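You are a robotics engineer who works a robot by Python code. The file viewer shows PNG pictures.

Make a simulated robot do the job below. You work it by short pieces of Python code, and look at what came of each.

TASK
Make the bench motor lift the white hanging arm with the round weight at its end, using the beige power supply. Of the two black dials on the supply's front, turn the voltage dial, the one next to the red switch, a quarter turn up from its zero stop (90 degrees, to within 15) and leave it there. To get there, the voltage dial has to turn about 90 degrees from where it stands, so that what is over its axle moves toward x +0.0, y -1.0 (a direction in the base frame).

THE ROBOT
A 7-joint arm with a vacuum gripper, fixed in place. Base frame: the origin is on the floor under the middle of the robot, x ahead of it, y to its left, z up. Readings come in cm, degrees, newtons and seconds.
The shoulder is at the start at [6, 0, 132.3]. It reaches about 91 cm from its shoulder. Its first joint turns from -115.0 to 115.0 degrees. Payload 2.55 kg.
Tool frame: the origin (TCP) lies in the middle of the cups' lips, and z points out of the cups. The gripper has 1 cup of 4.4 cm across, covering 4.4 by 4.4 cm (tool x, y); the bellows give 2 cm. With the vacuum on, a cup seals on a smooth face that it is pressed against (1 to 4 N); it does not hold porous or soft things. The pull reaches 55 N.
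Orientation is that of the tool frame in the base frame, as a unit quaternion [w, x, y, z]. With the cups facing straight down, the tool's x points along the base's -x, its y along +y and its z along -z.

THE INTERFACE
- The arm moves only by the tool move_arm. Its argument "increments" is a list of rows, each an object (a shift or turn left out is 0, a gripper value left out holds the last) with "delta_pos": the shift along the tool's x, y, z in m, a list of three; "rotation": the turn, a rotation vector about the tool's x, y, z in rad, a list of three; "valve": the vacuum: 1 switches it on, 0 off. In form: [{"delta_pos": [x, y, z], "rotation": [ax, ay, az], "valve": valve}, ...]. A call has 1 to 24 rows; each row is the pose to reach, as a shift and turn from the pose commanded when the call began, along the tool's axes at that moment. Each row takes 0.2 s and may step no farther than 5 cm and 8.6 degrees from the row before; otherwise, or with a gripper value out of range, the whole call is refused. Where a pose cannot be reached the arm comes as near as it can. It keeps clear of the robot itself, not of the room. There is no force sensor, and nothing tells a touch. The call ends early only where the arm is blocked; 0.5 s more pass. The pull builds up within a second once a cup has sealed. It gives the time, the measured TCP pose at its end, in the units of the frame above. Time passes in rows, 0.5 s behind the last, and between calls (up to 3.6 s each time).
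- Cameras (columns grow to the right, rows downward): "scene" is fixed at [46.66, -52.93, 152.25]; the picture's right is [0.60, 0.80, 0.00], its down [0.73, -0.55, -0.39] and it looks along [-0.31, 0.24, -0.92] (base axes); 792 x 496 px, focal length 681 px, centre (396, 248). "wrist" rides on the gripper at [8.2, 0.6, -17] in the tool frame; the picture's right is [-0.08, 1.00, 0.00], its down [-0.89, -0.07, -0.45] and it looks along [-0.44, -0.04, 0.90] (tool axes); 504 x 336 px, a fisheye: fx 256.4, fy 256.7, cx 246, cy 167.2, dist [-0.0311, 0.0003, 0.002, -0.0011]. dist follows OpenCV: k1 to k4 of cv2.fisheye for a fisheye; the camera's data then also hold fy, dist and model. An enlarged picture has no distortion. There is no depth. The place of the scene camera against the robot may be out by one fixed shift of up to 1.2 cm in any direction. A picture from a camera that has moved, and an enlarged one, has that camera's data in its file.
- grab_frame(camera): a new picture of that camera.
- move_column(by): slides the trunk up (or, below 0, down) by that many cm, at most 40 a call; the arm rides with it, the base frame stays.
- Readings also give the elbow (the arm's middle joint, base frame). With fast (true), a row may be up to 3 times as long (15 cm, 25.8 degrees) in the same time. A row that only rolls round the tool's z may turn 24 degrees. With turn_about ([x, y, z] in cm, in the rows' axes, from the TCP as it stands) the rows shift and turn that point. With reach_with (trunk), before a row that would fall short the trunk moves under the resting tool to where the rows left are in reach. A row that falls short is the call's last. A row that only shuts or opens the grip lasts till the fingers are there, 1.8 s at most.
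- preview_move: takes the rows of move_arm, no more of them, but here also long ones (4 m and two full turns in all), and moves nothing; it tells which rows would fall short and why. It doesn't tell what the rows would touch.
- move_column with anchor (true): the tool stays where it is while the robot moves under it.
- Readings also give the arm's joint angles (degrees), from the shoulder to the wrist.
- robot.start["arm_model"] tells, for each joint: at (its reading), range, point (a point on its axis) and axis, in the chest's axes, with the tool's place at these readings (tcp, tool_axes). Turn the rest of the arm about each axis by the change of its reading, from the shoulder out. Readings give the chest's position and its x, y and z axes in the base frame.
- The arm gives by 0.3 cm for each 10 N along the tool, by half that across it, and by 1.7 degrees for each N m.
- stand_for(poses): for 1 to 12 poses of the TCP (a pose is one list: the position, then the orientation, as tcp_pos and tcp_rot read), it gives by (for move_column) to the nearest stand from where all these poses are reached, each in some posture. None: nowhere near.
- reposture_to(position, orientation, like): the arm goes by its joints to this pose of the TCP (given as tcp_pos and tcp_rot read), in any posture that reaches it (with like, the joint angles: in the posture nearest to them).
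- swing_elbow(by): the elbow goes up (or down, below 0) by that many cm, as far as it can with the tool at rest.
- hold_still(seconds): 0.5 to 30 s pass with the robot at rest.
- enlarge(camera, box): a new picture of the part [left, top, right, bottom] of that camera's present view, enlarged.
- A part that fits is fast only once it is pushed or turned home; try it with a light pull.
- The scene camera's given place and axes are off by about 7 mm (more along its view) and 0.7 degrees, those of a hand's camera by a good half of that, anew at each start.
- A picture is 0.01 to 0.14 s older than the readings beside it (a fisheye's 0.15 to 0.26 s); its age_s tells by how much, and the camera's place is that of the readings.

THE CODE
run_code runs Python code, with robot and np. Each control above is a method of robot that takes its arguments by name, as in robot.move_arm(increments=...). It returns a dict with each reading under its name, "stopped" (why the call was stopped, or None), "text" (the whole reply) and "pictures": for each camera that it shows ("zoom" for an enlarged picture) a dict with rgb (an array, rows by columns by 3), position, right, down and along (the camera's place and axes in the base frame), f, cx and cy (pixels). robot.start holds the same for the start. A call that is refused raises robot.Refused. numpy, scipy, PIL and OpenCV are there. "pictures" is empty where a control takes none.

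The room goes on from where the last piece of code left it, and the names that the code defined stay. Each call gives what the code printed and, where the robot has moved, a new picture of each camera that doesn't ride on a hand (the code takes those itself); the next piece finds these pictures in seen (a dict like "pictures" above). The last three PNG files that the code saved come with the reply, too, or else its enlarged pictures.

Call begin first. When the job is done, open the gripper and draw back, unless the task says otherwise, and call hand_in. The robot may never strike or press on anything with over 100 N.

Request:
begin()

```text
The code runs in /workdir/runs/start0.
time: 0.0
tcp_pos: [17.7, -38.97, 101.44]
tcp_rot: [0.0, 0.0, 1.0, 0.0]
joint angles: [73.1, 20.0, 34.9, 91.7, 0.0, 33.4, -73.1]
elbow: [11.78, -19.36, 153.25]
trunk travel left (down, up): [-87.5, 11.5]
chest position: [0.01, -0.15, 132.36]
chest axes: [[1.0, -0.0004, 0.0002], [0.0004, 1.0, 0.0005], [-0.0002, -0.0005, 1.0]]
at 0 s; pictures: scene
```

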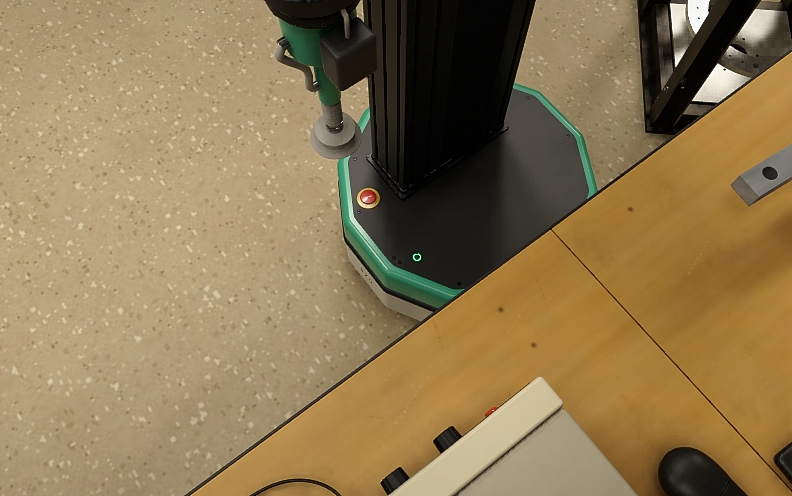

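```python
import PIL.Image as I
print({k:v for k,v in robot.start.items() if k not in('pictures',)})
r=robot.grab_frame(camera='wrist')
p=r['pictures']['wrist']
print({k:v for k,v in p.items() if k!='rgb'})
I.fromarray(p['rgb']).resize((1008,672),I.LANCZOS).save('w.png')
z=robot.enlarge(camera='scene',box=[350,350,600,496])
I.fromarray(z['pictures']['zoom']['rgb']).save('z.png')
print({k:v for k,v in z['pictures']['zoom'].items() if k!='rgb'})
```

```text
{'stopped': None, 'text': 'time: 0.0\ntcp_pos: [17.7, -38.97, 101.44]\ntcp_rot: [0.0, 0.0, 1.0, 0.0]\njoint angles: [73.1, 20.0, 34.9, 91.7, 0.0, 33.4, -73.1]\nelbow: [11.78, -19.36, 153.25]\ntrunk travel left (down, up): [-87.5, 11.5]\nchest position: [0.01, -0.15, 132.36]\nchest axes: [[1.0, -0.0004, 0.0002], [0.0004, 1.0, 0.0005], [-0.0002, -0.0005, 1.0]]', 'time': 0.0, 'tcp_pos': [17.7, -38.97, 101.44], 'tcp_rot': [0.0, 0.0, 1.0, 0.0], 'joint angles': [73.1, 20.0, 34.9, 91.7, 0.0, 33.4, -73.1], 'elbow': [11.78, -19.36, 153.25], 'trunk travel left (down, up)': [-87.5, 11.5], 'chest position': [0.01, -0.15, 132.36], 'chest axes': [[1.0, -0.0004, 0.0002], [0.0004, 1.0, 0.0005], [-0.0002, -0.0005, 1.0]], 'arm_model': {'at': [73.08, 19.98, 34.89, 91.69, 0.0, 33.43, -73.06], 'range': [[-112.0, 112.0], [-18.0, 155.0], [-26.0, 95.0], [2.0, 147.0], [-164.0, 164.0], [-115.0, 55.0], [-172.0, 172.0]], 'point': [[6.03, 0.06, -9.98], [6.03, 0.07, 0.02], [7.59, -5.06, 14.77], [11.93, -19.3, 20.87], [14.42, -27.49, 14.4], [17.86, -38.83, -3.54], [17.86, -38.84, -10.54]], 'axis': [[-0.0002, -0.0005, -1.0], [0.9567, 0.291, -0.0004], [0.9567, 0.291, -0.0004], [0.9567, 0.291, -0.0004], [0.1602, -0.5276, -0.8343], [0.9567, 0.2911, -0.0004], [-0.0003, -0.0005, -1.0]], 'slides': [False, False, False, False, False, False, False], 'tcp': [17.85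, -38.85, -30.84], 'tool_axes': [[-1.0, 0.0004, 0.0003], [0.0004, 1.0, -0.0005], [-0.0003, -0.0005, -1.0]]}}
{'position': array([  9.42, -38.39, 118.41]), 'right': array([0.0807, 0.9967, 0.0012]), 'down': array([ 0.8927, -0.0728,  0.4446]), 'along': array([ 0.4433, -0.0348, -0.8957]), 'f': 256.4, 'cx': 246.0, 'cy': 167.2, 'fy': 256.7, 'dist': array([-0.0311,  0.0003,  0.002 , -0.0011]), 'model': 'fisheye', 'age_s': 0.171}
{'position': array([ 46.66, -52.93, 152.25]), 'right': array([0.6023, 0.7983, 0.    ]), 'down': array([ 0.7343, -0.554 , -0.3921]), 'along': array([-0.313 ,  0.2362, -0.9199]), 'f': 2158.6, 'cx': 145.7, 'cy': -289.7, 'age_s': 0.129}
at 0 s; pictures: w.png, z.png
```

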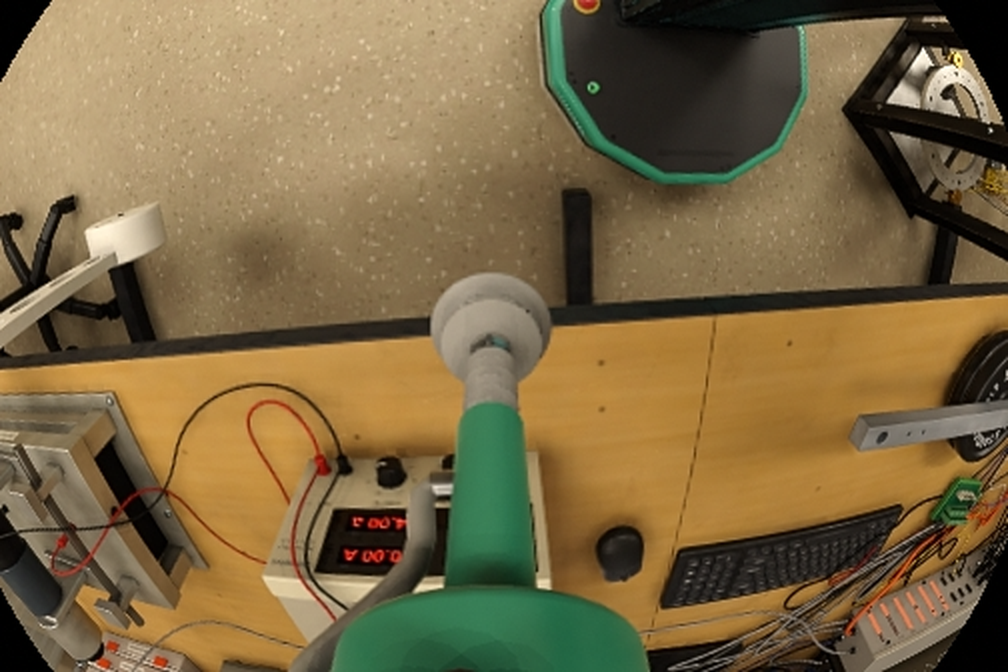

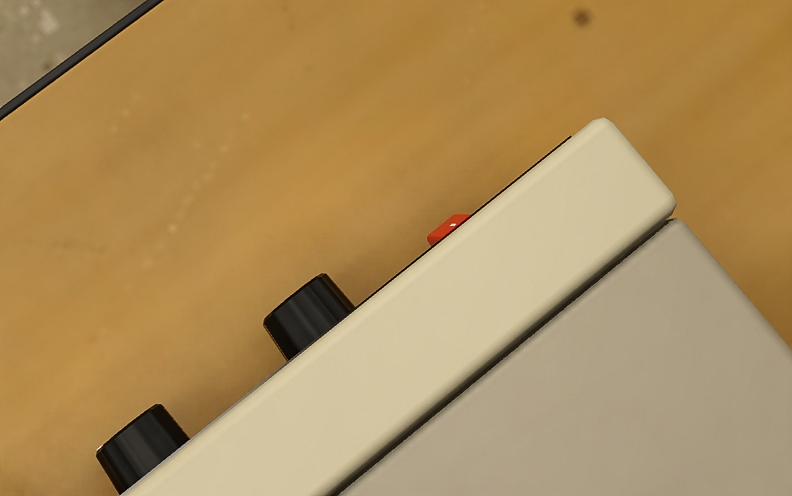

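```python
import cv2
from scipy.spatial.transform import Rotation as Rot
np.set_printoptions(precision=3,suppress=True)
def q2R(q): return Rot.from_quat([q[1],q[2],q[3],q[0]]).as_matrix()
def R2q(R):
    q=Rot.from_matrix(R).as_quat(); return [q[3],q[0],q[1],q[2]]
def ray(p,u,v):
    if p.get('model')=='fisheye':
        K=np.array([[p['f'],0,p['cx']],[0,p['fy'],p['cy']],[0,0,1.]])
        xy=cv2.fisheye.undistortPoints(np.array([[[u,v]]],float),K,np.array(p['dist'],float))[0,0]
    else: xy=np.array([(u-p['cx'])/p['f'],(v-p['cy'])/p['f']])
    d=xy[0]*np.array(p['right'])+xy[1]*np.array(p['down'])+np.array(p['along'])
    return np.array(p['position'],float),d/np.linalg.norm(d)
def proj(p,X):
    d=np.array(X,float)-p['position']
    c=np.array([d@p['right'],d@p['down'],d@p['along']])
    if p.get('model')=='fisheye':
        r=np.hypot(c[0],c[1]); th=np.arctan2(r,c[2]); k=p['dist']
        td=th*(1+k[0]*th**2+k[1]*th**4+k[2]*th**6+k[3]*th**8)
        return np.array([p['cx']+p['f']*td*c[0]/r,p['cy']+p['fy']*td*c[1]/r])
    return np.array([p['cx']+p['f']*c[0]/c[2],p['cy']+p['f']*c[1]/c[2]])
def tri(rays):
    A=np.zeros((3,3));b=np.zeros(3)
    for o,d in rays:
        M=np.eye(3)-np.outer(d,d);A+=M;b+=M@o
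    X=np.linalg.solve(A,b)
    return X,[float(np.linalg.norm(np.cross(X-o,d))) for o,d in rays]
W0=p; S0=robot.start['pictures']['scene']; Z0=z['pictures']['zoom']
print('corner',tri([ray(W0,551/2,588/2),ray(Z0,604,120)]))
print('spots',tri([ray(W0,601/2,362/2),ray(S0,500.5,309.5)]),tri([ray(W0,601/2,409/2),ray(S0,534,345)]),tri([ray(W0,790/2,343/2),ray(S0,631,209.5)]))
print('dial2',tri([ray(W0,387/2,473/2),ray(Z0,128,428)]))
z=robot.enlarge(camera='wrist',box=[120,200,290,320])
I.fromarray(z['pictures']['zoom']['rgb']).save('z.png')
z=robot.enlarge(camera='wrist',box=[0,80,170,336])
I.fromarray(z['pictures']['zoom']['rgb']).save('z2.png')
```

```text
corner (array([ 43.948, -36.02 ,  94.657]), [0.4811100005088976, 0.48111000050888464])
spots (array([ 34.305, -29.117,  76.258]), [0.7109715651617774, 0.7109715651617707]) (array([ 39.84 , -28.907,  76.312]), [0.7724677385794347, 0.7724677385794483]) (array([34.284, -7.42 , 75.756]), [0.6391210251921694, 0.6391210251921562])
dial2 (array([ 41.509, -50.453,  82.189]), [0.6009154430568882, 0.6009154430568897])
at 0 s; pictures: z.png, z2.png
```

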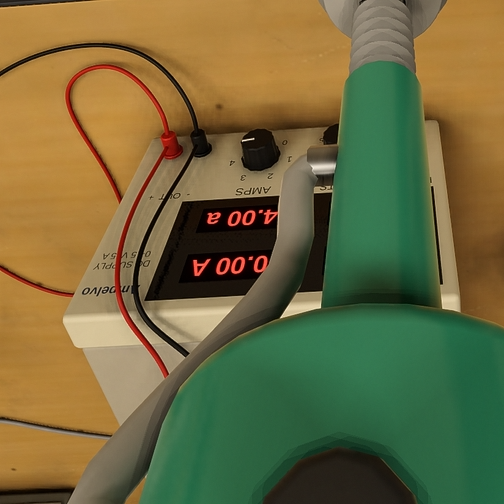

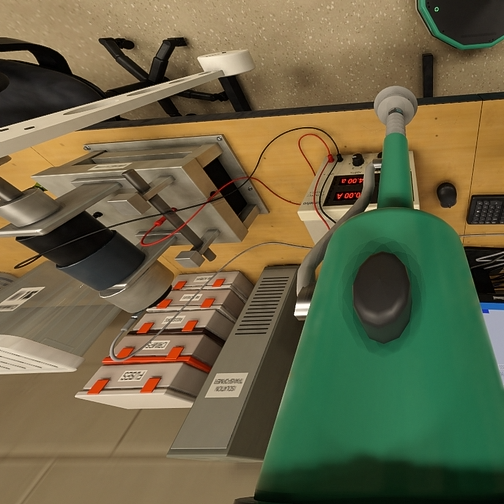

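```python
AM=robot.start['arm_model']
def Rh(roll,pitch=0,yaw=0):
    # tool z=+x, tool x=up at roll 0; pitch>0 points downward
    R0=np.array([[0,0,1.],[0,-1,0],[1,0,0]])
    return Rot.from_euler('z',yaw,degrees=True).as_matrix()@Rot.from_euler('y',pitch,degrees=True).as_matrix()@R0@Rot.from_euler('z',roll,degrees=True).as_matrix()
print(Rh(0),np.linalg.det(Rh(0)))
def fk(q,chest):
    P=np.array(AM['tcp']);R=np.array(AM['tool_axes']).T
    pts=[np.array(x) for x in AM['point']]
    for i in range(6,-1,-1):
        a=np.array(AM['axis'][i]);a=a/np.linalg.norm(a)
        M=Rot.from_rotvec(a*np.radians(q[i]-AM['at'][i])).as_matrix();o=np.array(AM['point'][i])
        P=M@(P-o)+o;R=M@R
        for j in range(i+1,7): pts[j]=M@(pts[j]-o)+o
    return P+chest,R,[x+chest for x in pts]
from scipy.optimize import least_squares
lo=np.array(AM['range'])[:,0];hi=np.array(AM['range'])[:,1]
def ik(P,R,chest,q0):
    def f(q):
        p,r,_=fk(q,chest)
        return np.r_[(p-P),30*Rot.from_matrix(r@R.T).as_rotvec(),0.001*(q-q0)]
    s=least_squares(f,np.clip(q0,lo+1,hi-1),bounds=(lo,hi))
    return s.x,np.linalg.norm(s.fun[:6])
rng=np.random.default_rng(0)
for h in (132,120,110,100):
    print('h',h)
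    for k in range(5):
        q,e=ik(np.array([41.5,-44,81.]),Rh(0),np.array([0,-.15,h]),lo+(hi-lo)*rng.uniform(.2,.8,7))
        if e<.2: print(q.round(0),round(e,2),fk(q,np.array([0,-.15,h]))[2][3].round(0))
poses=[[41.5,-44,81]+R2q(Rh(r)) for r in (-45,0,45)]+[[25,-44,90]+R2q(Rh(0))]
print(robot.stand_for(poses=[[float(x) for x in p_] for p_ in poses])['text'])
```

```text
[[ 0.  0.  1.]
 [ 0. -1.  0.]
 [ 1.  0.  0.]] 1.0
h 132
h 120
[  79.  100.   10.   47.  -80.  -86. -157.] 0.0 [ 11. -29. 109.]
[  79.  106.   -5.   57.  -80.  -86. -159.] 0.0 [ 11. -29. 109.]
[  79.   94.   30.   29.  -81.  -85. -153.] 0.0 [ 11. -26. 107.]
[  79.   93.   36.   20.  -81.  -85. -150.] 0.0 [ 11. -25. 106.]
h 110
h 100
[  79.   36.   75.   32.  -82.  -84. -143.] 0.0 [ 10. -22. 104.]
by: -30.0
at 0 s; pictures: scene
```

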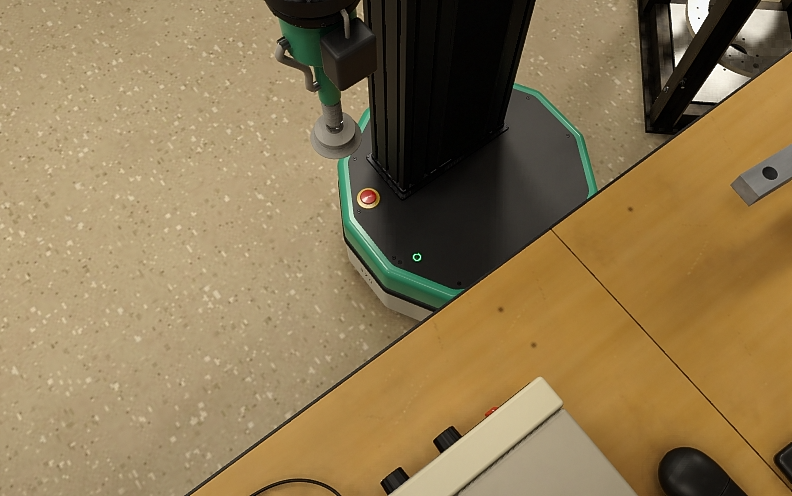

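```python
def onplane(r,ax,val):
    o,d=r;return o+d*(val-o[ax])/d[ax]
for uv in [(186,496),(440,309),(792,50)]: print(onplane(ray(S0,*uv),2,76.1))
for uv in [(0,368),(300,342),(700,311)]: print(onplane(ray(W0,uv[0]/2,uv[1]/2),2,76.1))
o,d=ray(W0,125/2,232/2)
for t in (40,50,60,70): print('weight?',o+t*d)
for P in ([30,-44,110],[25,-44,110],[22,-44,110]):
  q,e=ik(np.array(P,float),Rh(0),np.array([0,-.15,132.36]),np.array([79,40,60,50,-82,-84,-143.]))
  print(q.round(0),e,[x.round(0) for x in fk(q,np.array([0,-.15,132.36]))[2]])
q0=np.array(AM['at'])
q,e=ik(np.array([28,-44,110.]),Rh(0,15),np.array([0,-.15,132.36]),np.array([79,30,45,70,-82,-84,-143.]))
print(q,e)
for s in np.linspace(0,1,9):
    P,R,pts=fk(q0+(q-q0)*s,np.array([0,-.15,132.36]));print(P.round(0),R[:,2].round(2),pts[5].round(0))
```

```text
[ 30.079 -68.084  76.1  ]
[ 30.045 -33.94   76.1  ]
[29.999 28.431 76.1  ]
[  29.952 -115.919   76.1  ]
[ 29.659 -58.827  76.1  ]
[ 29.487 -19.949  76.1  ]
weight? [ 13.609 -65.217  89.037]
weight? [ 14.657 -71.923  81.694]
weight? [ 15.704 -78.63   74.35 ]
weight? [ 16.751 -85.337  67.007]
[  94.   46.   60.   45.  -94.  -92. -151.] 6.236392677400736e-05 [array([  6.,  -0., 122.]), array([  6.,  -0., 132.]), array([  5., -11., 143.]), array([  4., -25., 136.]), array([  4., -33., 129.]), array([  3., -44., 110.]), array([ 10., -44., 110.])]
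[ 101.   47.   58.   44.  -99.  -95. -150.] 8.421693590356174e-05 [array([  6.,  -0., 122.]), array([  6.,  -0., 132.]), array([  4., -11., 143.]), array([  1., -25., 135.]), array([ -0., -33., 129.]), array([ -2., -44., 110.]), array([  5., -44., 110.])]
[ 104.   48.   57.   43. -102.  -97. -149.] 9.996555797069844e-05 [array([  6.,  -0., 122.]), array([  6.,  -0., 132.]), array([  3., -11., 143.]), array([ -0., -25., 135.]), array([ -3., -33., 128.]), array([ -5., -44., 110.]), array([  2., -44., 110.])]
[  95.718   37.538   46.63    66.509 -102.359  -79.737 -150.296] 6.1489570875769e-05
[ 18. -39. 102.] [-0. -0. -1.] [ 18. -39. 129.]
[ 16. -47. 101.] [-0.01 -0.25 -0.97] [ 16. -40. 127.]
[ 16. -54. 102.] [ 0.05 -0.46 -0.88] [ 14. -41. 126.]
[ 17. -59. 104.] [ 0.19 -0.61 -0.77] [ 12. -42. 125.]
[ 20. -61. 105.] [ 0.37 -0.66 -0.66] [ 10. -43. 123.]
[ 24. -60. 107.] [ 0.57 -0.61 -0.55] [  8. -43. 122.]
[ 27. -57. 108.] [ 0.76 -0.47 -0.45] [  6. -44. 120.]
[ 28. -51. 109.] [ 0.9  -0.26 -0.36] [  4. -44. 119.]
[ 28. -44. 110.] [ 0.97 -0.   -0.26] [  2. -44. 117.]
at 0 s; pictures: none, as the robot has not moved
```

```python
state={'P':np.array(robot.start['tcp_pos']),'R':q2R(robot.start['tcp_rot']),'valve':0}
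def rows_to(P,R,step=3.0,astep=6.0,n=None,valve=None):
    P0,R0=state['P'],state['R']
    d=R0.T@(np.array(P,float)-P0); rv=Rot.from_matrix(R0.T@R).as_rotvec()
    if n is None: n=max(1,int(np.ceil(max(np.linalg.norm(d)/step,np.degrees(np.linalg.norm(rv))/astep))))
    rows=[]
    for i in range(1,n+1):
        r={'delta_pos':[float(x) for x in d*i/n/100],'rotation':[float(x) for x in rv*i/n]}
        if valve is not None: r['valve']=valve
        rows.append(r)
    return rows
def show(r):
    print('t',r.get('time'),'pos',r['tcp_pos'],'rot',r['tcp_rot'],'q',r['joint angles'],'elbow',r['elbow'],'stopped',r['stopped'])
def go(P,R=None,**k):
    global last
    if R is None: R=state['R']
    rows=rows_to(P,R,**k)
    assert len(rows)<=24,len(rows)
    r=robot.move_arm(increments=rows);last=r
    show(r)
    Pm=np.array(r['tcp_pos']);Rm=q2R(r['tcp_rot'])
    print('   err',Pm-np.array(P),np.degrees(Rot.from_matrix(Rm@R.T).as_rotvec()))
    if r['stopped'] or np.linalg.norm(Pm-np.array(P))>1.5:
        print(r['text']); state['P']=Pm;state['R']=Rm
    else: state['P']=np.array(P,float);state['R']=R
    return r
def wrist(name='w.png'):
    p=robot.grab_frame(camera='wrist')['pictures']['wrist']
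    I.fromarray(p['rgb']).resize((1008,672),I.LANCZOS).save(name);return p
def zoom(cam,box,name='z.png',s=1):
    p=robot.enlarge(camera=cam,box=[int(round(b)) for b in box])['pictures']['zoom']
    im=I.fromarray(p['rgb'])
    if s!=1: im=im.resize((im.width*s,im.height*s),I.LANCZOS)
    im.save(name);return p
Z0b=z['pictures']['zoom']
go([17.7,-53,108])
robot.hold_still(seconds=0.5)
W1=wrist()
Z1=zoom('wrist',[230,190,370,310],'z.png',2)
```

```text
t 2.6 pos [17.77, -53.09, 107.78] rot [0.0, 0.0, 1.0, 0.001] q [77.4, 42.7, 19.8, 62.3, 0.0, 55.2, -77.3] elbow [11.74, -25.46, 150.23] stopped None
   err [ 0.07 -0.09 -0.22] [0.115 0.    0.   ]
at 3 s; pictures: scene, w.png, z.png
```

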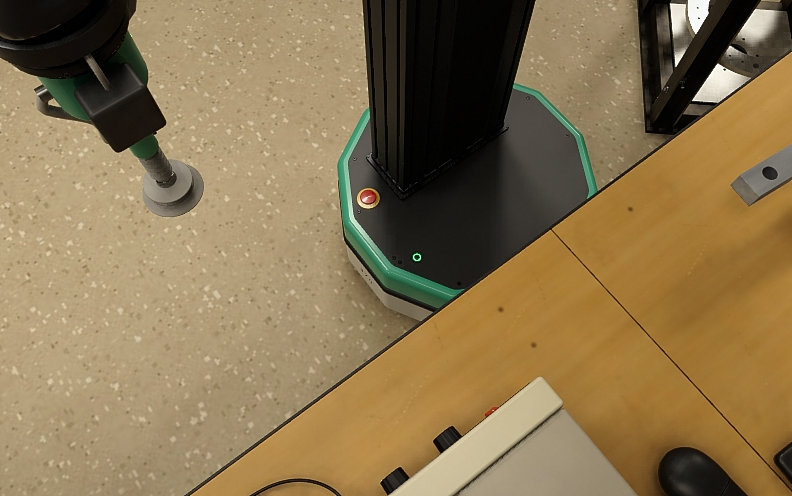

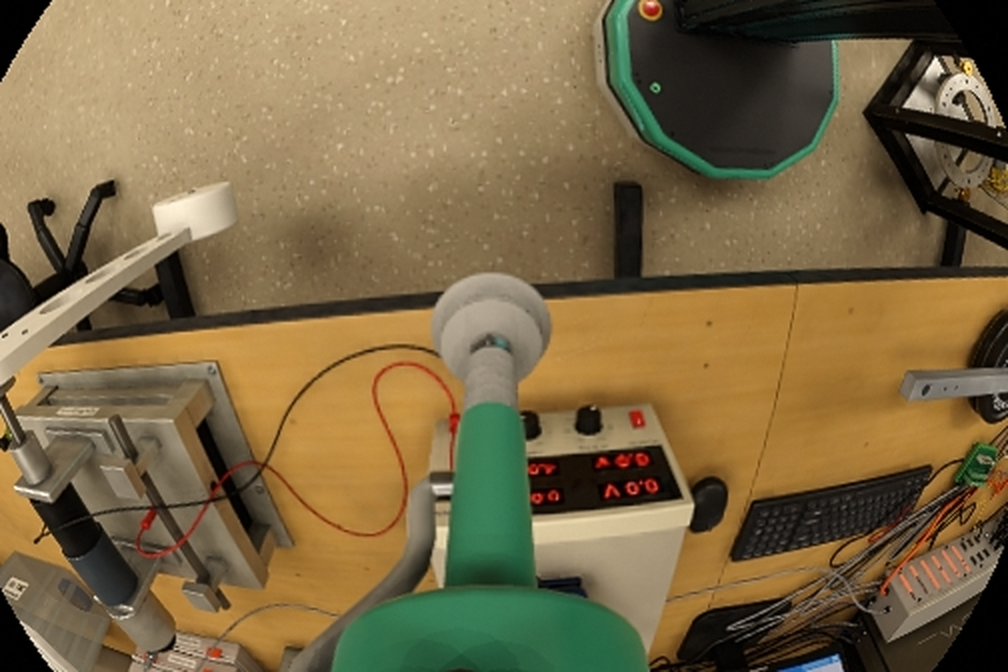

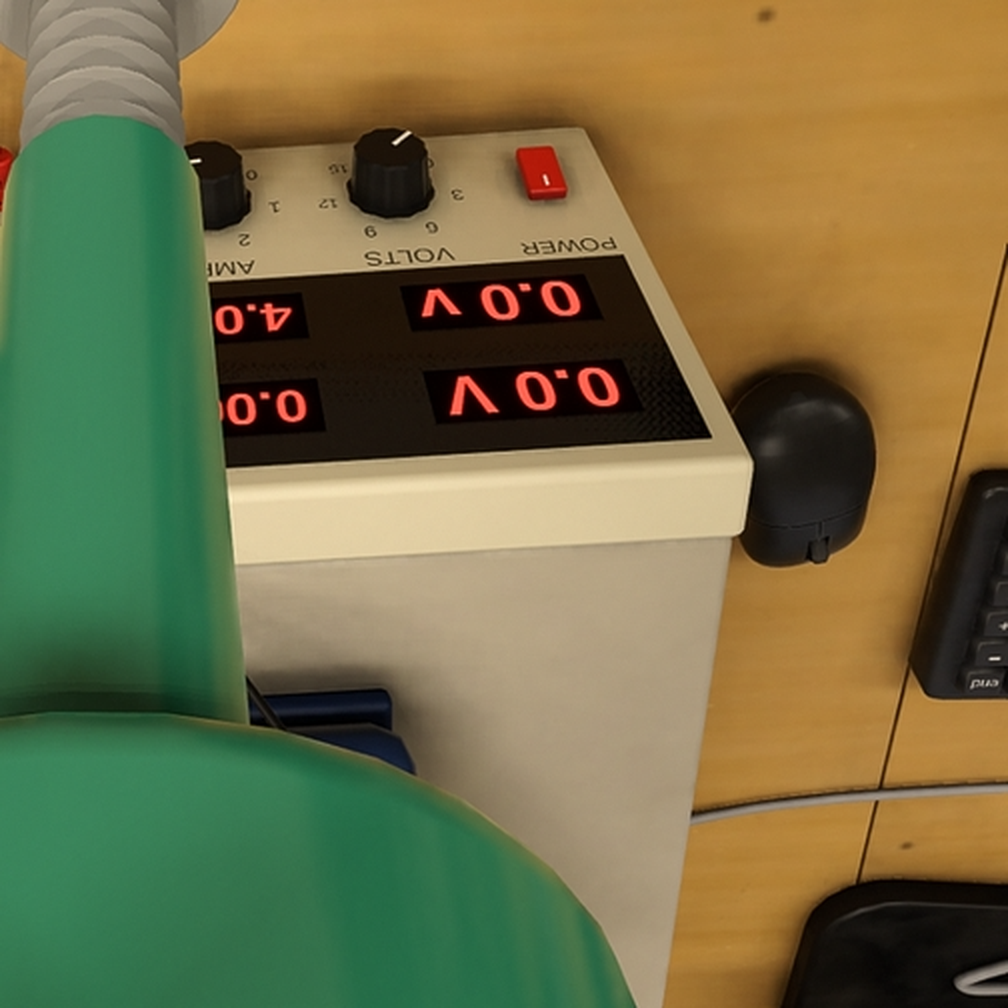

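```python
print('weight',tri([ray(W0,125/2,230/2),ray(W1,195/2,210/2)]))
print('arm end',tri([ray(W0,113/2,258/2),ray(W1,189/2,233/2)]))
o,d=ray(W1,5/2,345/2); print('pivot ray',[ (o+t*d).round(1) for t in (40,50,60,70)])
print('corner',tri([ray(W0,551/2,588/2),ray(W1,694/2,503/2)]), tri([ray(Z1,752/2,462/2),ray(Z0,604,120)]))
print('dial',tri([ray(Z1,391/2,148/2),ray(Z0,294,298)]))
print('switch',tri([ray(Z1,542/2,172/2),ray(Z0,443,226)]))
print('spots',tri([ray(W0,601/2,362/2),ray(W1,709/2,323/2)]),tri([ray(W0,790/2,343/2),ray(W1,851/2,311/2)]))
a=onplane(ray(Z0,264,321),2,81);b=onplane(ray(Z0,325,274),2,81);c=onplane(ray(Z0,355,307),2,81);print(a,b,c,np.linalg.norm(a-b))
print(onplane(ray(Z0,120,494),2,94),onplane(ray(Z0,600,120),2,94))
```

```text
weight (array([  20.422, -109.501,   40.425]), [0.26130908318152096, 0.26130908318152474])
arm end (array([  23.023, -104.968,   50.622]), [0.006781852779170044, 0.006781852779169201])
pivot ray [array([ 17.4, -86.3, 105. ]), array([ 19.4, -94.8, 100.1]), array([  21.4, -103.3,   95.1]), array([  23.3, -111.7,   90.2])]
corner (array([ 43.492, -36.64 ,  94.37 ]), [0.37867479730535847, 0.3786747973053319]) (array([ 44.076, -35.842,  93.668]), [0.6018555634225995, 0.6018555634226032])
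dial (array([ 41.696, -43.854,  80.55 ]), [0.7101492237003023, 0.7101492237003082])
switch (array([ 42.895, -38.539,  80.972]), [0.6342076060000237, 0.6342076060000233])
spots (array([ 34.634, -29.641,  75.398]), [0.04576788522435973, 0.045767885224361114]) (array([34.78 , -7.483, 74.814]), [0.06522918533204636, 0.06522918533204695])
[ 41.666 -44.413  81.   ] [ 41.697 -41.929  81.   ] [ 43.083 -41.812  81.   ] 2.48430525642432
[ 43.722 -51.528  94.   ] [ 43.914 -35.41   94.   ]
at 3 s; pictures: none, as the robot has not moved
```

```python
go([17.7,-42,106])
Rt=Rh(0,15)
r=robot.reposture_to(position=[28,-44,110],orientation=[float(x) for x in R2q(Rt)],like=[95.7,37.5,46.6,66.5,-102.4,-79.7,-150.3])
print(r['text'])
state['P']=np.array([28,-44,110.]);state['R']=Rt
W2=wrist()
```

```text
t 4.3 pos [17.82, -41.86, 106.0] rot [0.0, 0.0, 1.0, -0.001] q [74.2, 22.5, 31.2, 87.2, -0.1, 38.9, -74.1] elbow [11.85, -19.81, 155.51] stopped None
   err [0.12 0.14 0.  ] [-0.115  0.     0.   ]
time: 8.6
tcp_pos: [27.96, -44.02, 110.05]
tcp_rot: [-0.001, 0.793, -0.001, 0.61]
joint angles: [95.6, 41.5, 43.6, 67.4, -101.9, -79.3, -152.0]
elbow: [3.33, -26.35, 143.69]
trunk travel left (down, up): [-89.9, 9.1]
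chest position: [-0.15, -0.04, 134.05]
chest axes: [[1.0, 0.0, 0.0008], [0.0, 1.0, 0.0009], [-0.0008, -0.0009, 1.0]]
at 9 s; pictures: scene, w.png
```

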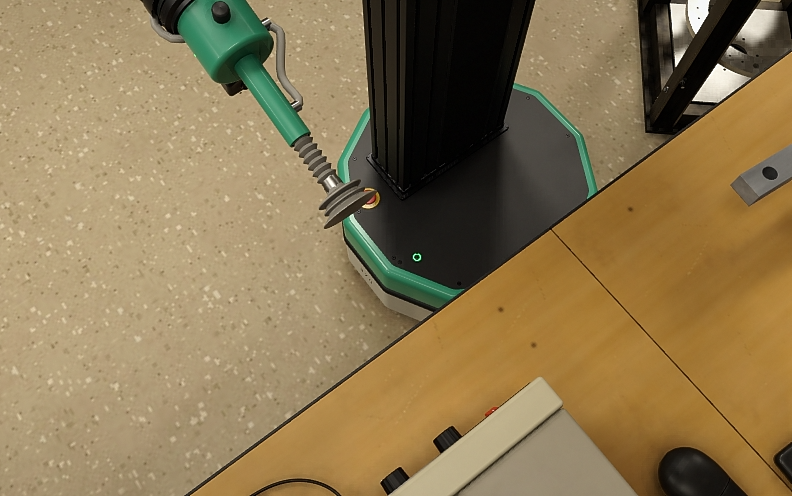

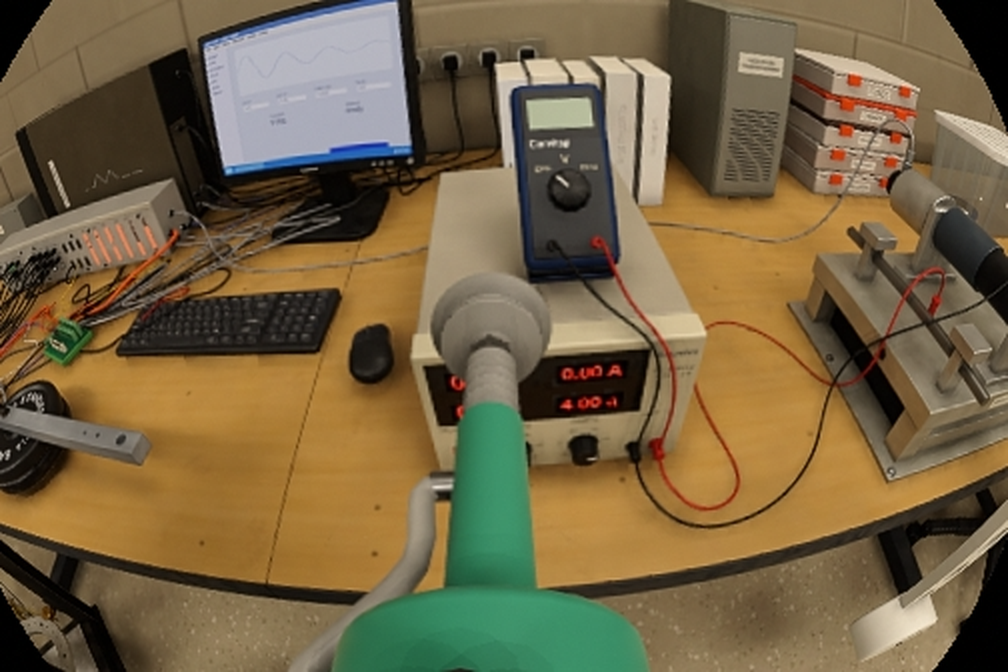

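```python
def toolray(p,uv,P,R):
    o,d=ray(p,*uv);return R.T@(o-np.array(P)),R.T@d
Rd=q2R([0,0,1,0])
A=[17.7,-38.97,101.44];B=[17.77,-53.09,107.78]
for n,u1,u2 in [('boxL',(338,90),(116,152)),('boxR',(375,70),(166,126)),('boxtopL',(334,60),(100,122)),('boxtopR',(376,38),(152,97)),('cup',(336,137),(173,189))]:
    print(n,tri([toolray(S0,u1,A,Rd),toolray(S0,u2,B,Rd)]))
P=np.array(r['tcp_pos']);R=q2R(r['tcp_rot'])
for zt in (0,-2,-5,-10,-12,-14,-16,-20): print(zt,proj(S0,P+R@[0,0,zt]))
Z2=zoom('scene',[130,0,400,240],'z.png')
```

```text
boxL (array([ -4.429,  -0.336, -12.687]), [0.04502271107482946, 0.045022711074830496])
boxR (array([ -4.592,   2.641, -12.669]), [0.044931534370603356, 0.04493153437060491])
boxtopL (array([ -3.991,  -0.084, -15.01 ]), [0.15926730890535154, 0.15926730890534724])
boxtopR (array([ -4.777,   2.747, -15.749]), [0.21812857261319032, 0.21812857261319063])
cup (array([-0.003,  1.309,  0.184]), [0.0241870715480722, 0.02418707154806949])
0 [335.545 217.105]
-2 [318.796 193.658]
-5 [293.85  158.736]
-10 [252.738 101.184]
-12 [236.454  78.389]
-14 [220.261  55.721]
-16 [204.158  33.179]
-20 [172.22  -11.532]
at 9 s; pictures: z.png
```

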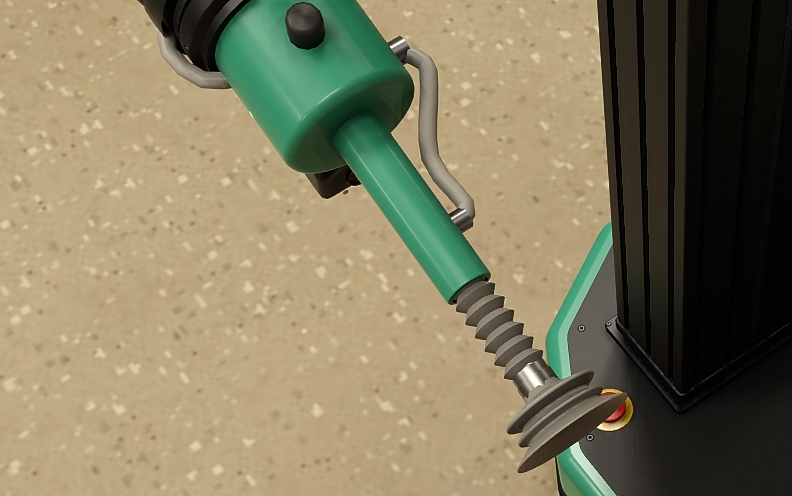

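```python
go([28,-49,110],Rh(0))
r=robot.move_column(by=-24);print(r['text'])
state['P']=np.array(r['tcp_pos']);state['R']=q2R(r['tcp_rot'])
go([30,-49,84],Rh(0))
robot.hold_still(seconds=0.5)
W3=wrist()
c=proj(W3,[41.6,-44,80.6]);print(c)
Z3=zoom('wrist',[c[0]-45,c[1]-45,c[0]+45,c[1]+45],'z.png',2)
```

```text
t 9.6 pos [27.99, -49.0, 110.0] rot [0.0, 0.706, 0.0, 0.708] q [96.0, 64.1, 35.1, 48.2, -95.0, -93.3, -147.6] elbow [3.2, -28.7, 134.84] stopped None
   err [-0.01  0.    0.  ] [ 0.    -0.162  0.   ]
time: 14.0
tcp_pos: [28.03, -48.98, 86.01]
tcp_rot: [0.002, 0.707, -0.002, 0.707]
joint angles: [96.0, 66.3, 35.6, 45.6, -94.9, -93.2, -147.5]
elbow: [3.09, -28.91, 110.53]
trunk travel left (down, up): [-65.2, 33.8]
chest position: [-0.04, -0.2, 111.15]
chest axes: [[1.0, 0.0, 0.0008], [0.0, 1.0, 0.0011], [-0.0008, -0.0011, 1.0]]
t 14.8 pos [30.17, -48.86, 84.05] rot [-0.003, 0.706, 0.001, 0.708] q [93.7, 71.0, 34.1, 42.4, -93.4, -92.3, -147.4] elbow [4.11, -29.34, 108.72] stopped None
   err [0.17 0.14 0.05] [ 0.162 -0.162  0.324]
[207.549 151.585]
at 15 s; pictures: scene, w.png, z.png
```

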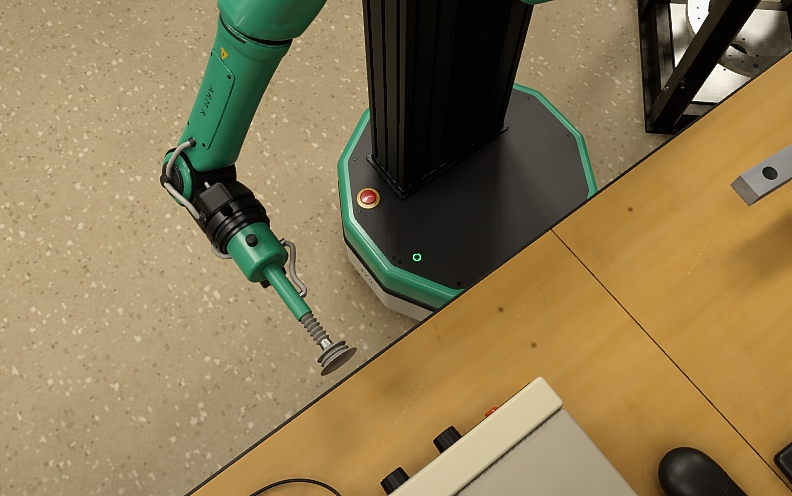

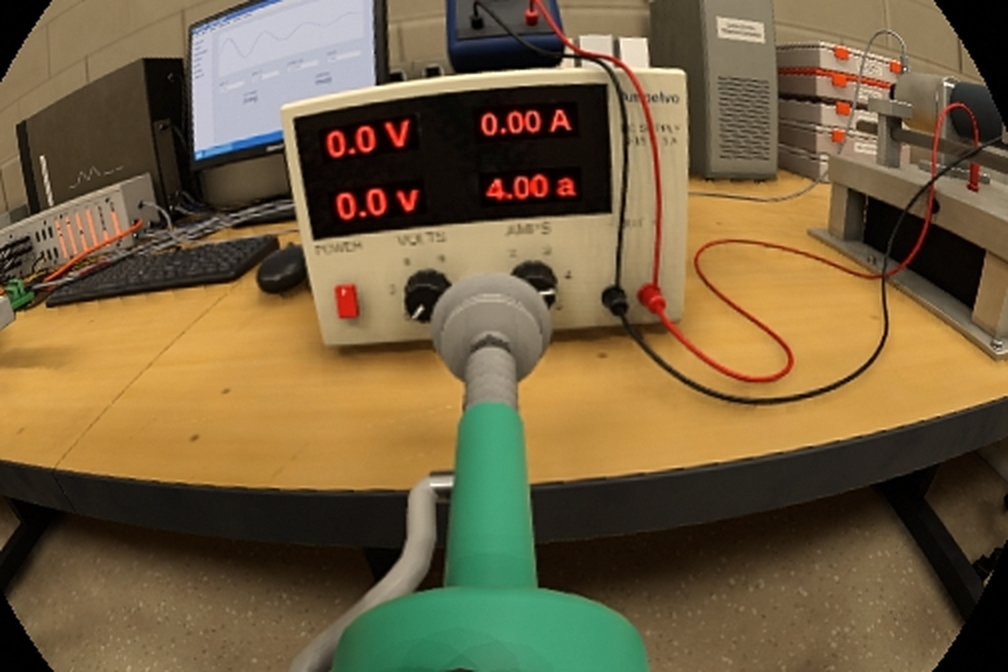

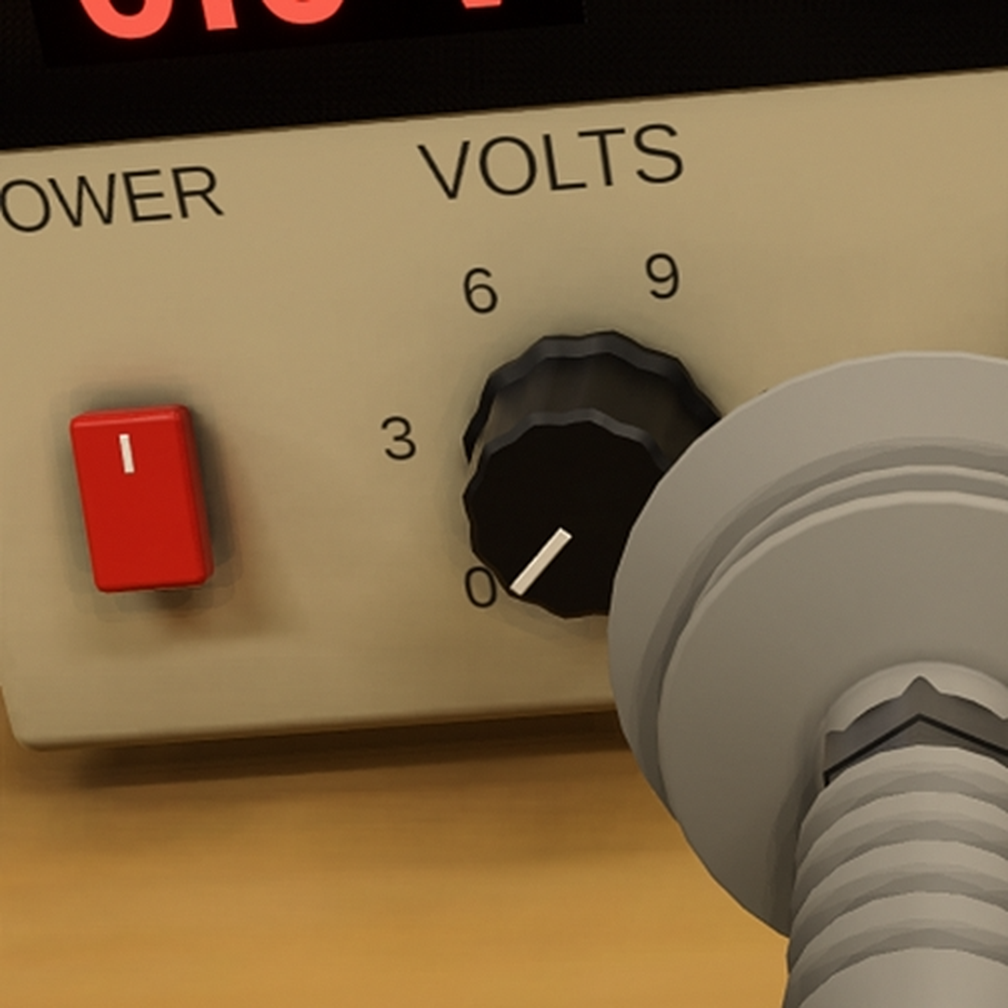

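```python
views=[]
def look(tag):
    robot.hold_still(seconds=0.6)
    rr=robot.grab_frame(camera='wrist');w=rr['pictures']['wrist']
    c=proj(w,[41.6,-44,80.4])
    zz=robot.enlarge(camera='wrist',box=[int(c[0]-42),int(c[1]-42),int(c[0]+42),int(c[1]+42)])['pictures']['zoom']
    h=robot.hold_still(seconds=0.5)
    views.append(dict(tag=tag,w=w,z=zz,P=np.array(h['tcp_pos']),R=q2R(h['tcp_rot'])))
    return zz
for P,roll in [([35,-50,82],0),([35,-38,82],0),([26,-44,80.5],0),([30,-43,86],60),([34,-40,81.5],90),([34,-45,86],90)]:
    go(P,Rh(roll));look((P,roll))
def sheet(ims,name,cols=3):
    h,w=ims[0].shape[:2];rows=(len(ims)+cols-1)//cols
    S=np.zeros((rows*h,cols*w,3),np.uint8)
    for i,m in enumerate(ims): S[i//cols*h:i//cols*h+m.shape[0],i%cols*w:i%cols*w+m.shape[1]]=m
    I.fromarray(S).save(name)
sheet([v['z']['rgb'] for v in views],'s.png')
print(views[0]['z']['rgb'].shape)
```

```text
t 16.3 pos [34.94, -49.93, 82.18] rot [-0.003, 0.706, 0.001, 0.708] q [87.9, 77.9, 30.5, 37.0, -88.5, -89.1, -145.3] elbow [7.04, -29.03, 105.91] stopped None
   err [-0.06  0.07  0.18] [ 0.162 -0.162  0.324]
t 18.8 pos [35.04, -37.84, 82.18] rot [-0.002, 0.706, 0.0, 0.708] q [87.3, 55.8, 51.2, 59.1, -87.6, -89.5, -166.1] elbow [7.44, -26.86, 112.11] stopped None
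   err [0.04 0.16 0.18] [ 0.162 -0.162  0.162]
t 21.2 pos [26.09, -43.95, 80.45] rot [-0.003, 0.706, 0.001, 0.708] q [99.2, 70.0, 40.8, 44.7, -98.7, -94.1, -155.6] elbow [1.65, -28.02, 107.64] stopped None
   err [ 0.09  0.05 -0.05] [ 0.162 -0.162  0.324]
t 24.8 pos [29.93, -42.98, 85.89] rot [-0.356, 0.612, -0.353, 0.612] q [94.3, 57.9, 38.8, 62.4, -94.1, -91.7, -98.9] elbow [3.83, -28.33, 114.31] stopped None
   err [-0.07  0.02 -0.11] [ 0.163 -0.122  0.21 ]
t 27.3 pos [33.95, -39.85, 81.46] rot [0.503, -0.5, 0.498, -0.498] q [88.9, 64.5, 37.7, 63.6, -89.3, -90.0, -75.6] elbow [6.49, -28.83, 111.29] stopped None
   err [-0.05  0.15 -0.04] [ 0.172 -0.172  0.401]
t 29.5 pos [34.04, -45.03, 86.01] rot [0.502, -0.501, 0.497, -0.499] q [89.0, 62.1, 33.0, 61.3, -89.4, -89.9, -66.4] elbow [6.57, -29.04, 113.57] stopped None
   err [ 0.04 -0.03  0.01] [-0.057 -0.172  0.401]
(504, 504, 3)
at 31 s; pictures: scene, s.png
```

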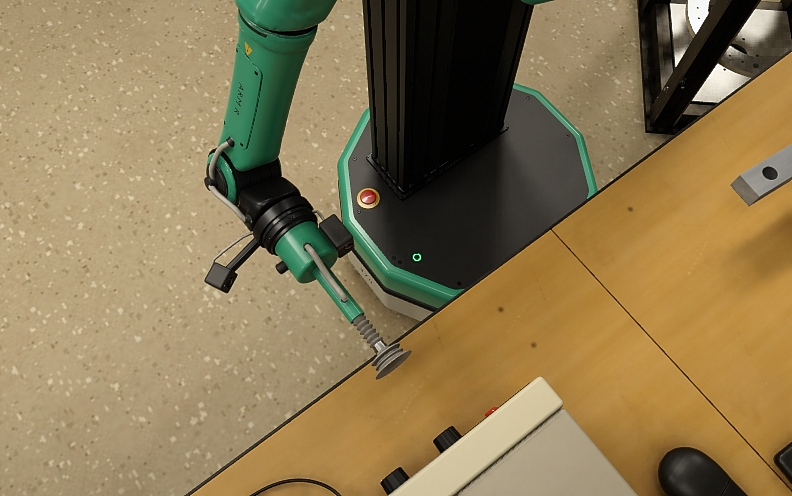

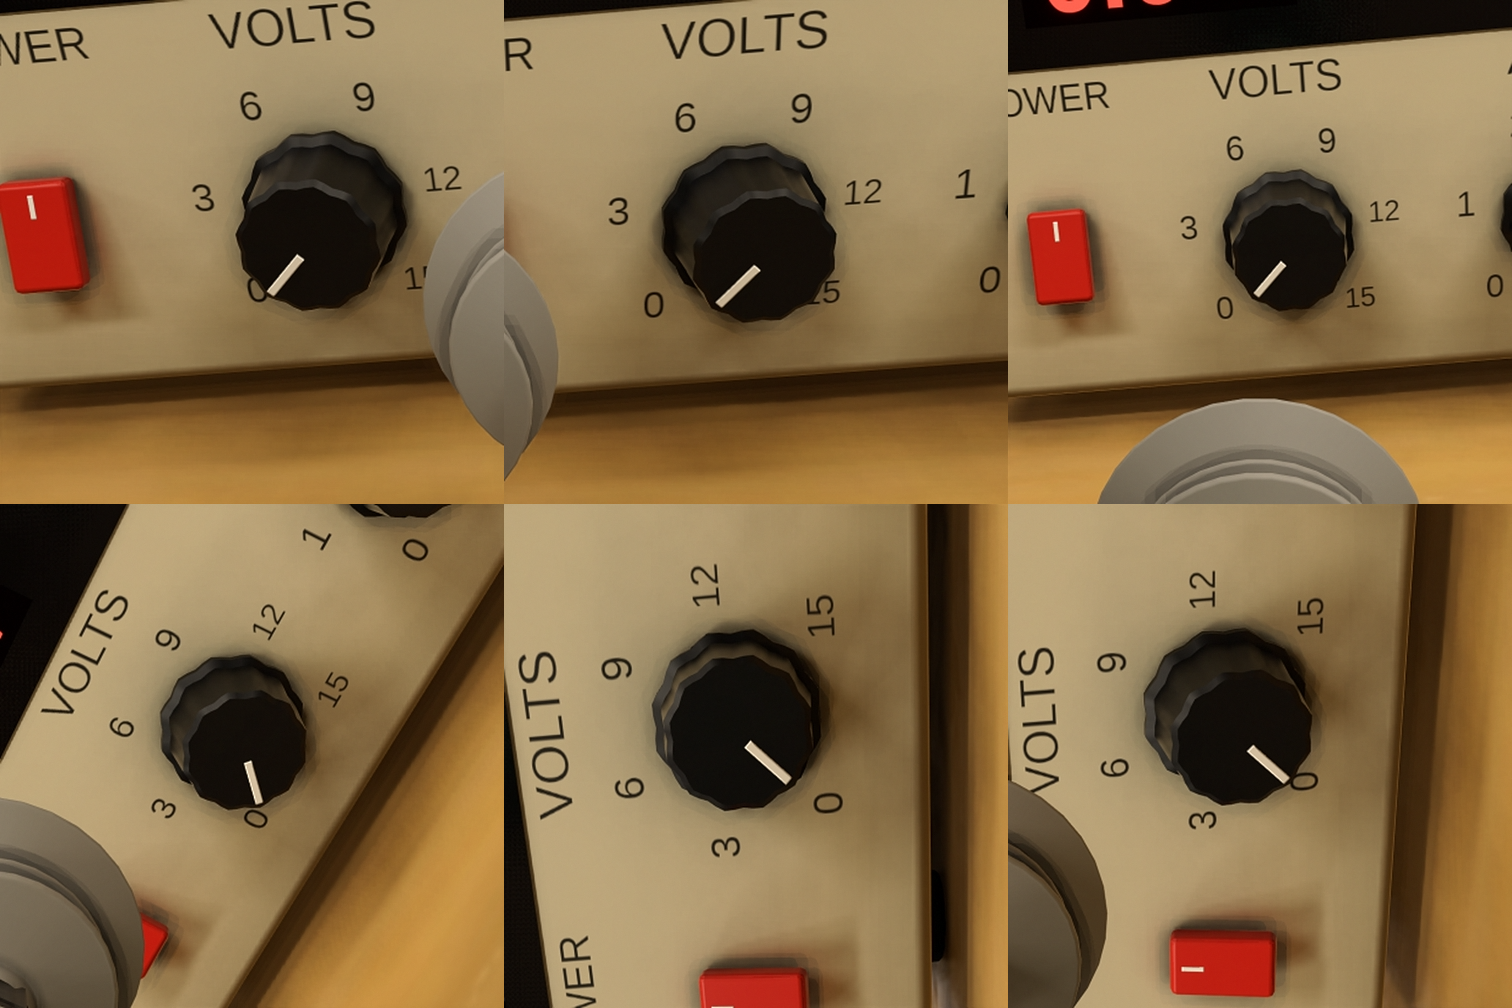

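```python
obs={
'pin':[(300,258),(757,268),(1283,264),(248,762),(748,745),(1250,749)],
'pout':[(271,292),(719,304),(1257,294),(259,803),(788,780),(1287,781)],
'3':[(203,198),(619,211),(1189,228),(163,808),(726,847),(1203,820)],
'6':[(250,106),(685,118),(1235,149),(121,727),(629,788),(1114,768)],
'9':[(364,97),(802,108),(1327,141),(168,639),(617,669),(1112,662)],
'12':[(442,179),(863,192),(1384,211),(268,621),(705,585),(1202,589)],
'0':[None,(654,304),(1225,308),(256,819),(828,803),(1304,781)],
'15':[None,None,(1360,297),(333,689),(821,615),(1310,616)],
'sw':[(32,207),None,(1056,231),None,None,(1192,969)],
}
def camfix(p,R,x):
    q=dict(p);M=R@Rot.from_rotvec(x[3:6]).as_matrix()@R.T
    q['position']=np.array(p['position'])+R@x[:3]
    for k in('right','down','along'):q[k]=M@np.array(p[k])
    return q
names=list(obs)
def loc(i,uv): return (uv[0]-i%3*504,uv[1]-i//3*504)
X0=[]
for n in names:
    X,e=tri([ray(views[i]['z'],*loc(i,uv)) for i,uv in enumerate(obs[n]) if uv]);X0.append(X);print(n,X,np.round(e,2))
def res(x):
    out=[]
    for j,n in enumerate(names):
        for i,uv in enumerate(obs[n]):
            if uv: out+=list((proj(camfix(views[i]['z'],views[i]['R'],x),x[6+3*j:9+3*j])-loc(i,uv))/3)
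    return np.r_[out,x[:3]/0.3,x[3:6]/0.006]
s=least_squares(res,np.r_[np.zeros(6),np.ravel(X0)])
CX=s.x[:6];print(CX[:3],np.degrees(CX[3:]),np.sqrt(np.mean(s.fun**2)))
F={n:s.x[6+3*j:9+3*j] for j,n in enumerate(names)}
for n in names:print(n,F[n])
for i,uv in enumerate([(308,249),(765,256),(1290,257),(247,751),(741,733),(1245,738)]):
    print(onplane(ray(camfix(views[i]['z'],views[i]['R'],CX),*loc(i,uv)),0,F['pin'][0]))
w=camfix(views[2]['w'],views[2]['R'],CX)
print([proj(w,views[2]['P']+views[2]['R']@np.array(t))*2 for t in ([2.2,0,0],[0,2.2,0],[0,-2.2,0])])
```

```text
pin [ 41.614 -44.43   80.374] [0.07 0.11 0.03 0.1  0.15 0.04]
pout [ 41.623 -43.762  79.707] [0.08 0.11 0.05 0.13 0.16 0.07]
3 [ 43.687 -42.21   80.908] [0.07 0.1  0.04 0.12 0.15 0.06]
6 [ 43.684 -43.481  82.677] [0.06 0.12 0.03 0.11 0.16 0.04]
9 [ 43.698 -45.656  82.675] [0.06 0.1  0.03 0.11 0.14 0.05]
12 [ 43.706 -46.924  80.926] [0.05 0.11 0.02 0.11 0.16 0.05]
0 [ 43.661 -42.886  78.883] [0.1  0.04 0.11 0.16 0.07]
15 [ 43.427 -46.29   78.949] [0.04 0.11 0.1  0.09]
sw [ 43.062 -39.15   81.202] [0.04 0.04 0.04]
[-0.033  0.236  0.052] [ 0.369  0.091 -0.014] 1.0242400955413897
pin [ 41.734 -44.472  80.333]
pout [ 41.748 -43.802  79.662]
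3 [ 43.812 -42.242  80.872]
6 [ 43.811 -43.512  82.645]
9 [ 43.829 -45.69   82.646]
12 [ 43.847 -46.962  80.894]
0 [ 43.78  -42.918  78.848]
15 [ 43.604 -46.316  78.889]
sw [ 43.241 -39.142  81.144]
[ 41.734 -44.737  80.491]
[ 41.734 -44.561  80.551]
[ 41.734 -44.656  80.542]
[ 41.734 -44.56   80.438]
[ 41.734 -44.726  80.52 ]
[ 41.734 -44.665  80.345]
[array([481.682, 275.194]), array([546.708, 327.384]), array([427.971, 335.618])]
at 31 s; pictures: none, as the robot has not moved
```

```python
DY,DZ,DX=-44.60,80.50,41.75
go([35,DY,82],Rh(0))
go([38.5,DY,DZ],Rh(0),step=1.0)
go([40.5,DY,DZ],Rh(0),step=0.5)
h=robot.hold_still(seconds=0.6);show(h)
W4=wrist()
Z4=zoom('scene',[360,360,520,496],'z.png')
Z5=zoom('wrist',[190,95,310,215],'z2.png',2)
```

```text
t 34.1 pos [35.05, -44.46, 82.08] rot [-0.001, 0.707, 0.002, 0.707] q [87.7, 66.3, 41.1, 48.4, -88.2, -89.1, -156.0] elbow [7.06, -28.21, 109.38] stopped None
   err [0.05 0.14 0.08] [-0.081  0.     0.243]
t 35.5 pos [38.59, -44.44, 80.44] rot [-0.002, 0.707, 0.002, 0.707] q [83.2, 70.9, 39.3, 44.9, -84.1, -87.2, -155.3] elbow [9.14, -27.91, 108.02] stopped None
   err [ 0.09  0.16 -0.06] [0.    0.    0.324]
t 37.3 pos [40.41, -44.52, 80.42] rot [-0.001, 0.707, 0.001, 0.707] q [80.8, 70.8, 39.3, 44.7, -82.0, -86.2, -155.2] elbow [10.52, -28.18, 107.85] stopped None
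   err [-0.09  0.08 -0.08] [ 0.    -0.     0.162]
t 37.9 pos [40.41, -44.52, 80.42] rot [-0.002, 0.708, 0.003, 0.706] q [80.8, 70.9, 39.2, 44.7, -82.0, -86.2, -155.1] elbow [10.52, -28.18, 107.85] stopped None
at 38 s; pictures: scene, w.png, z.png, z2.png
```

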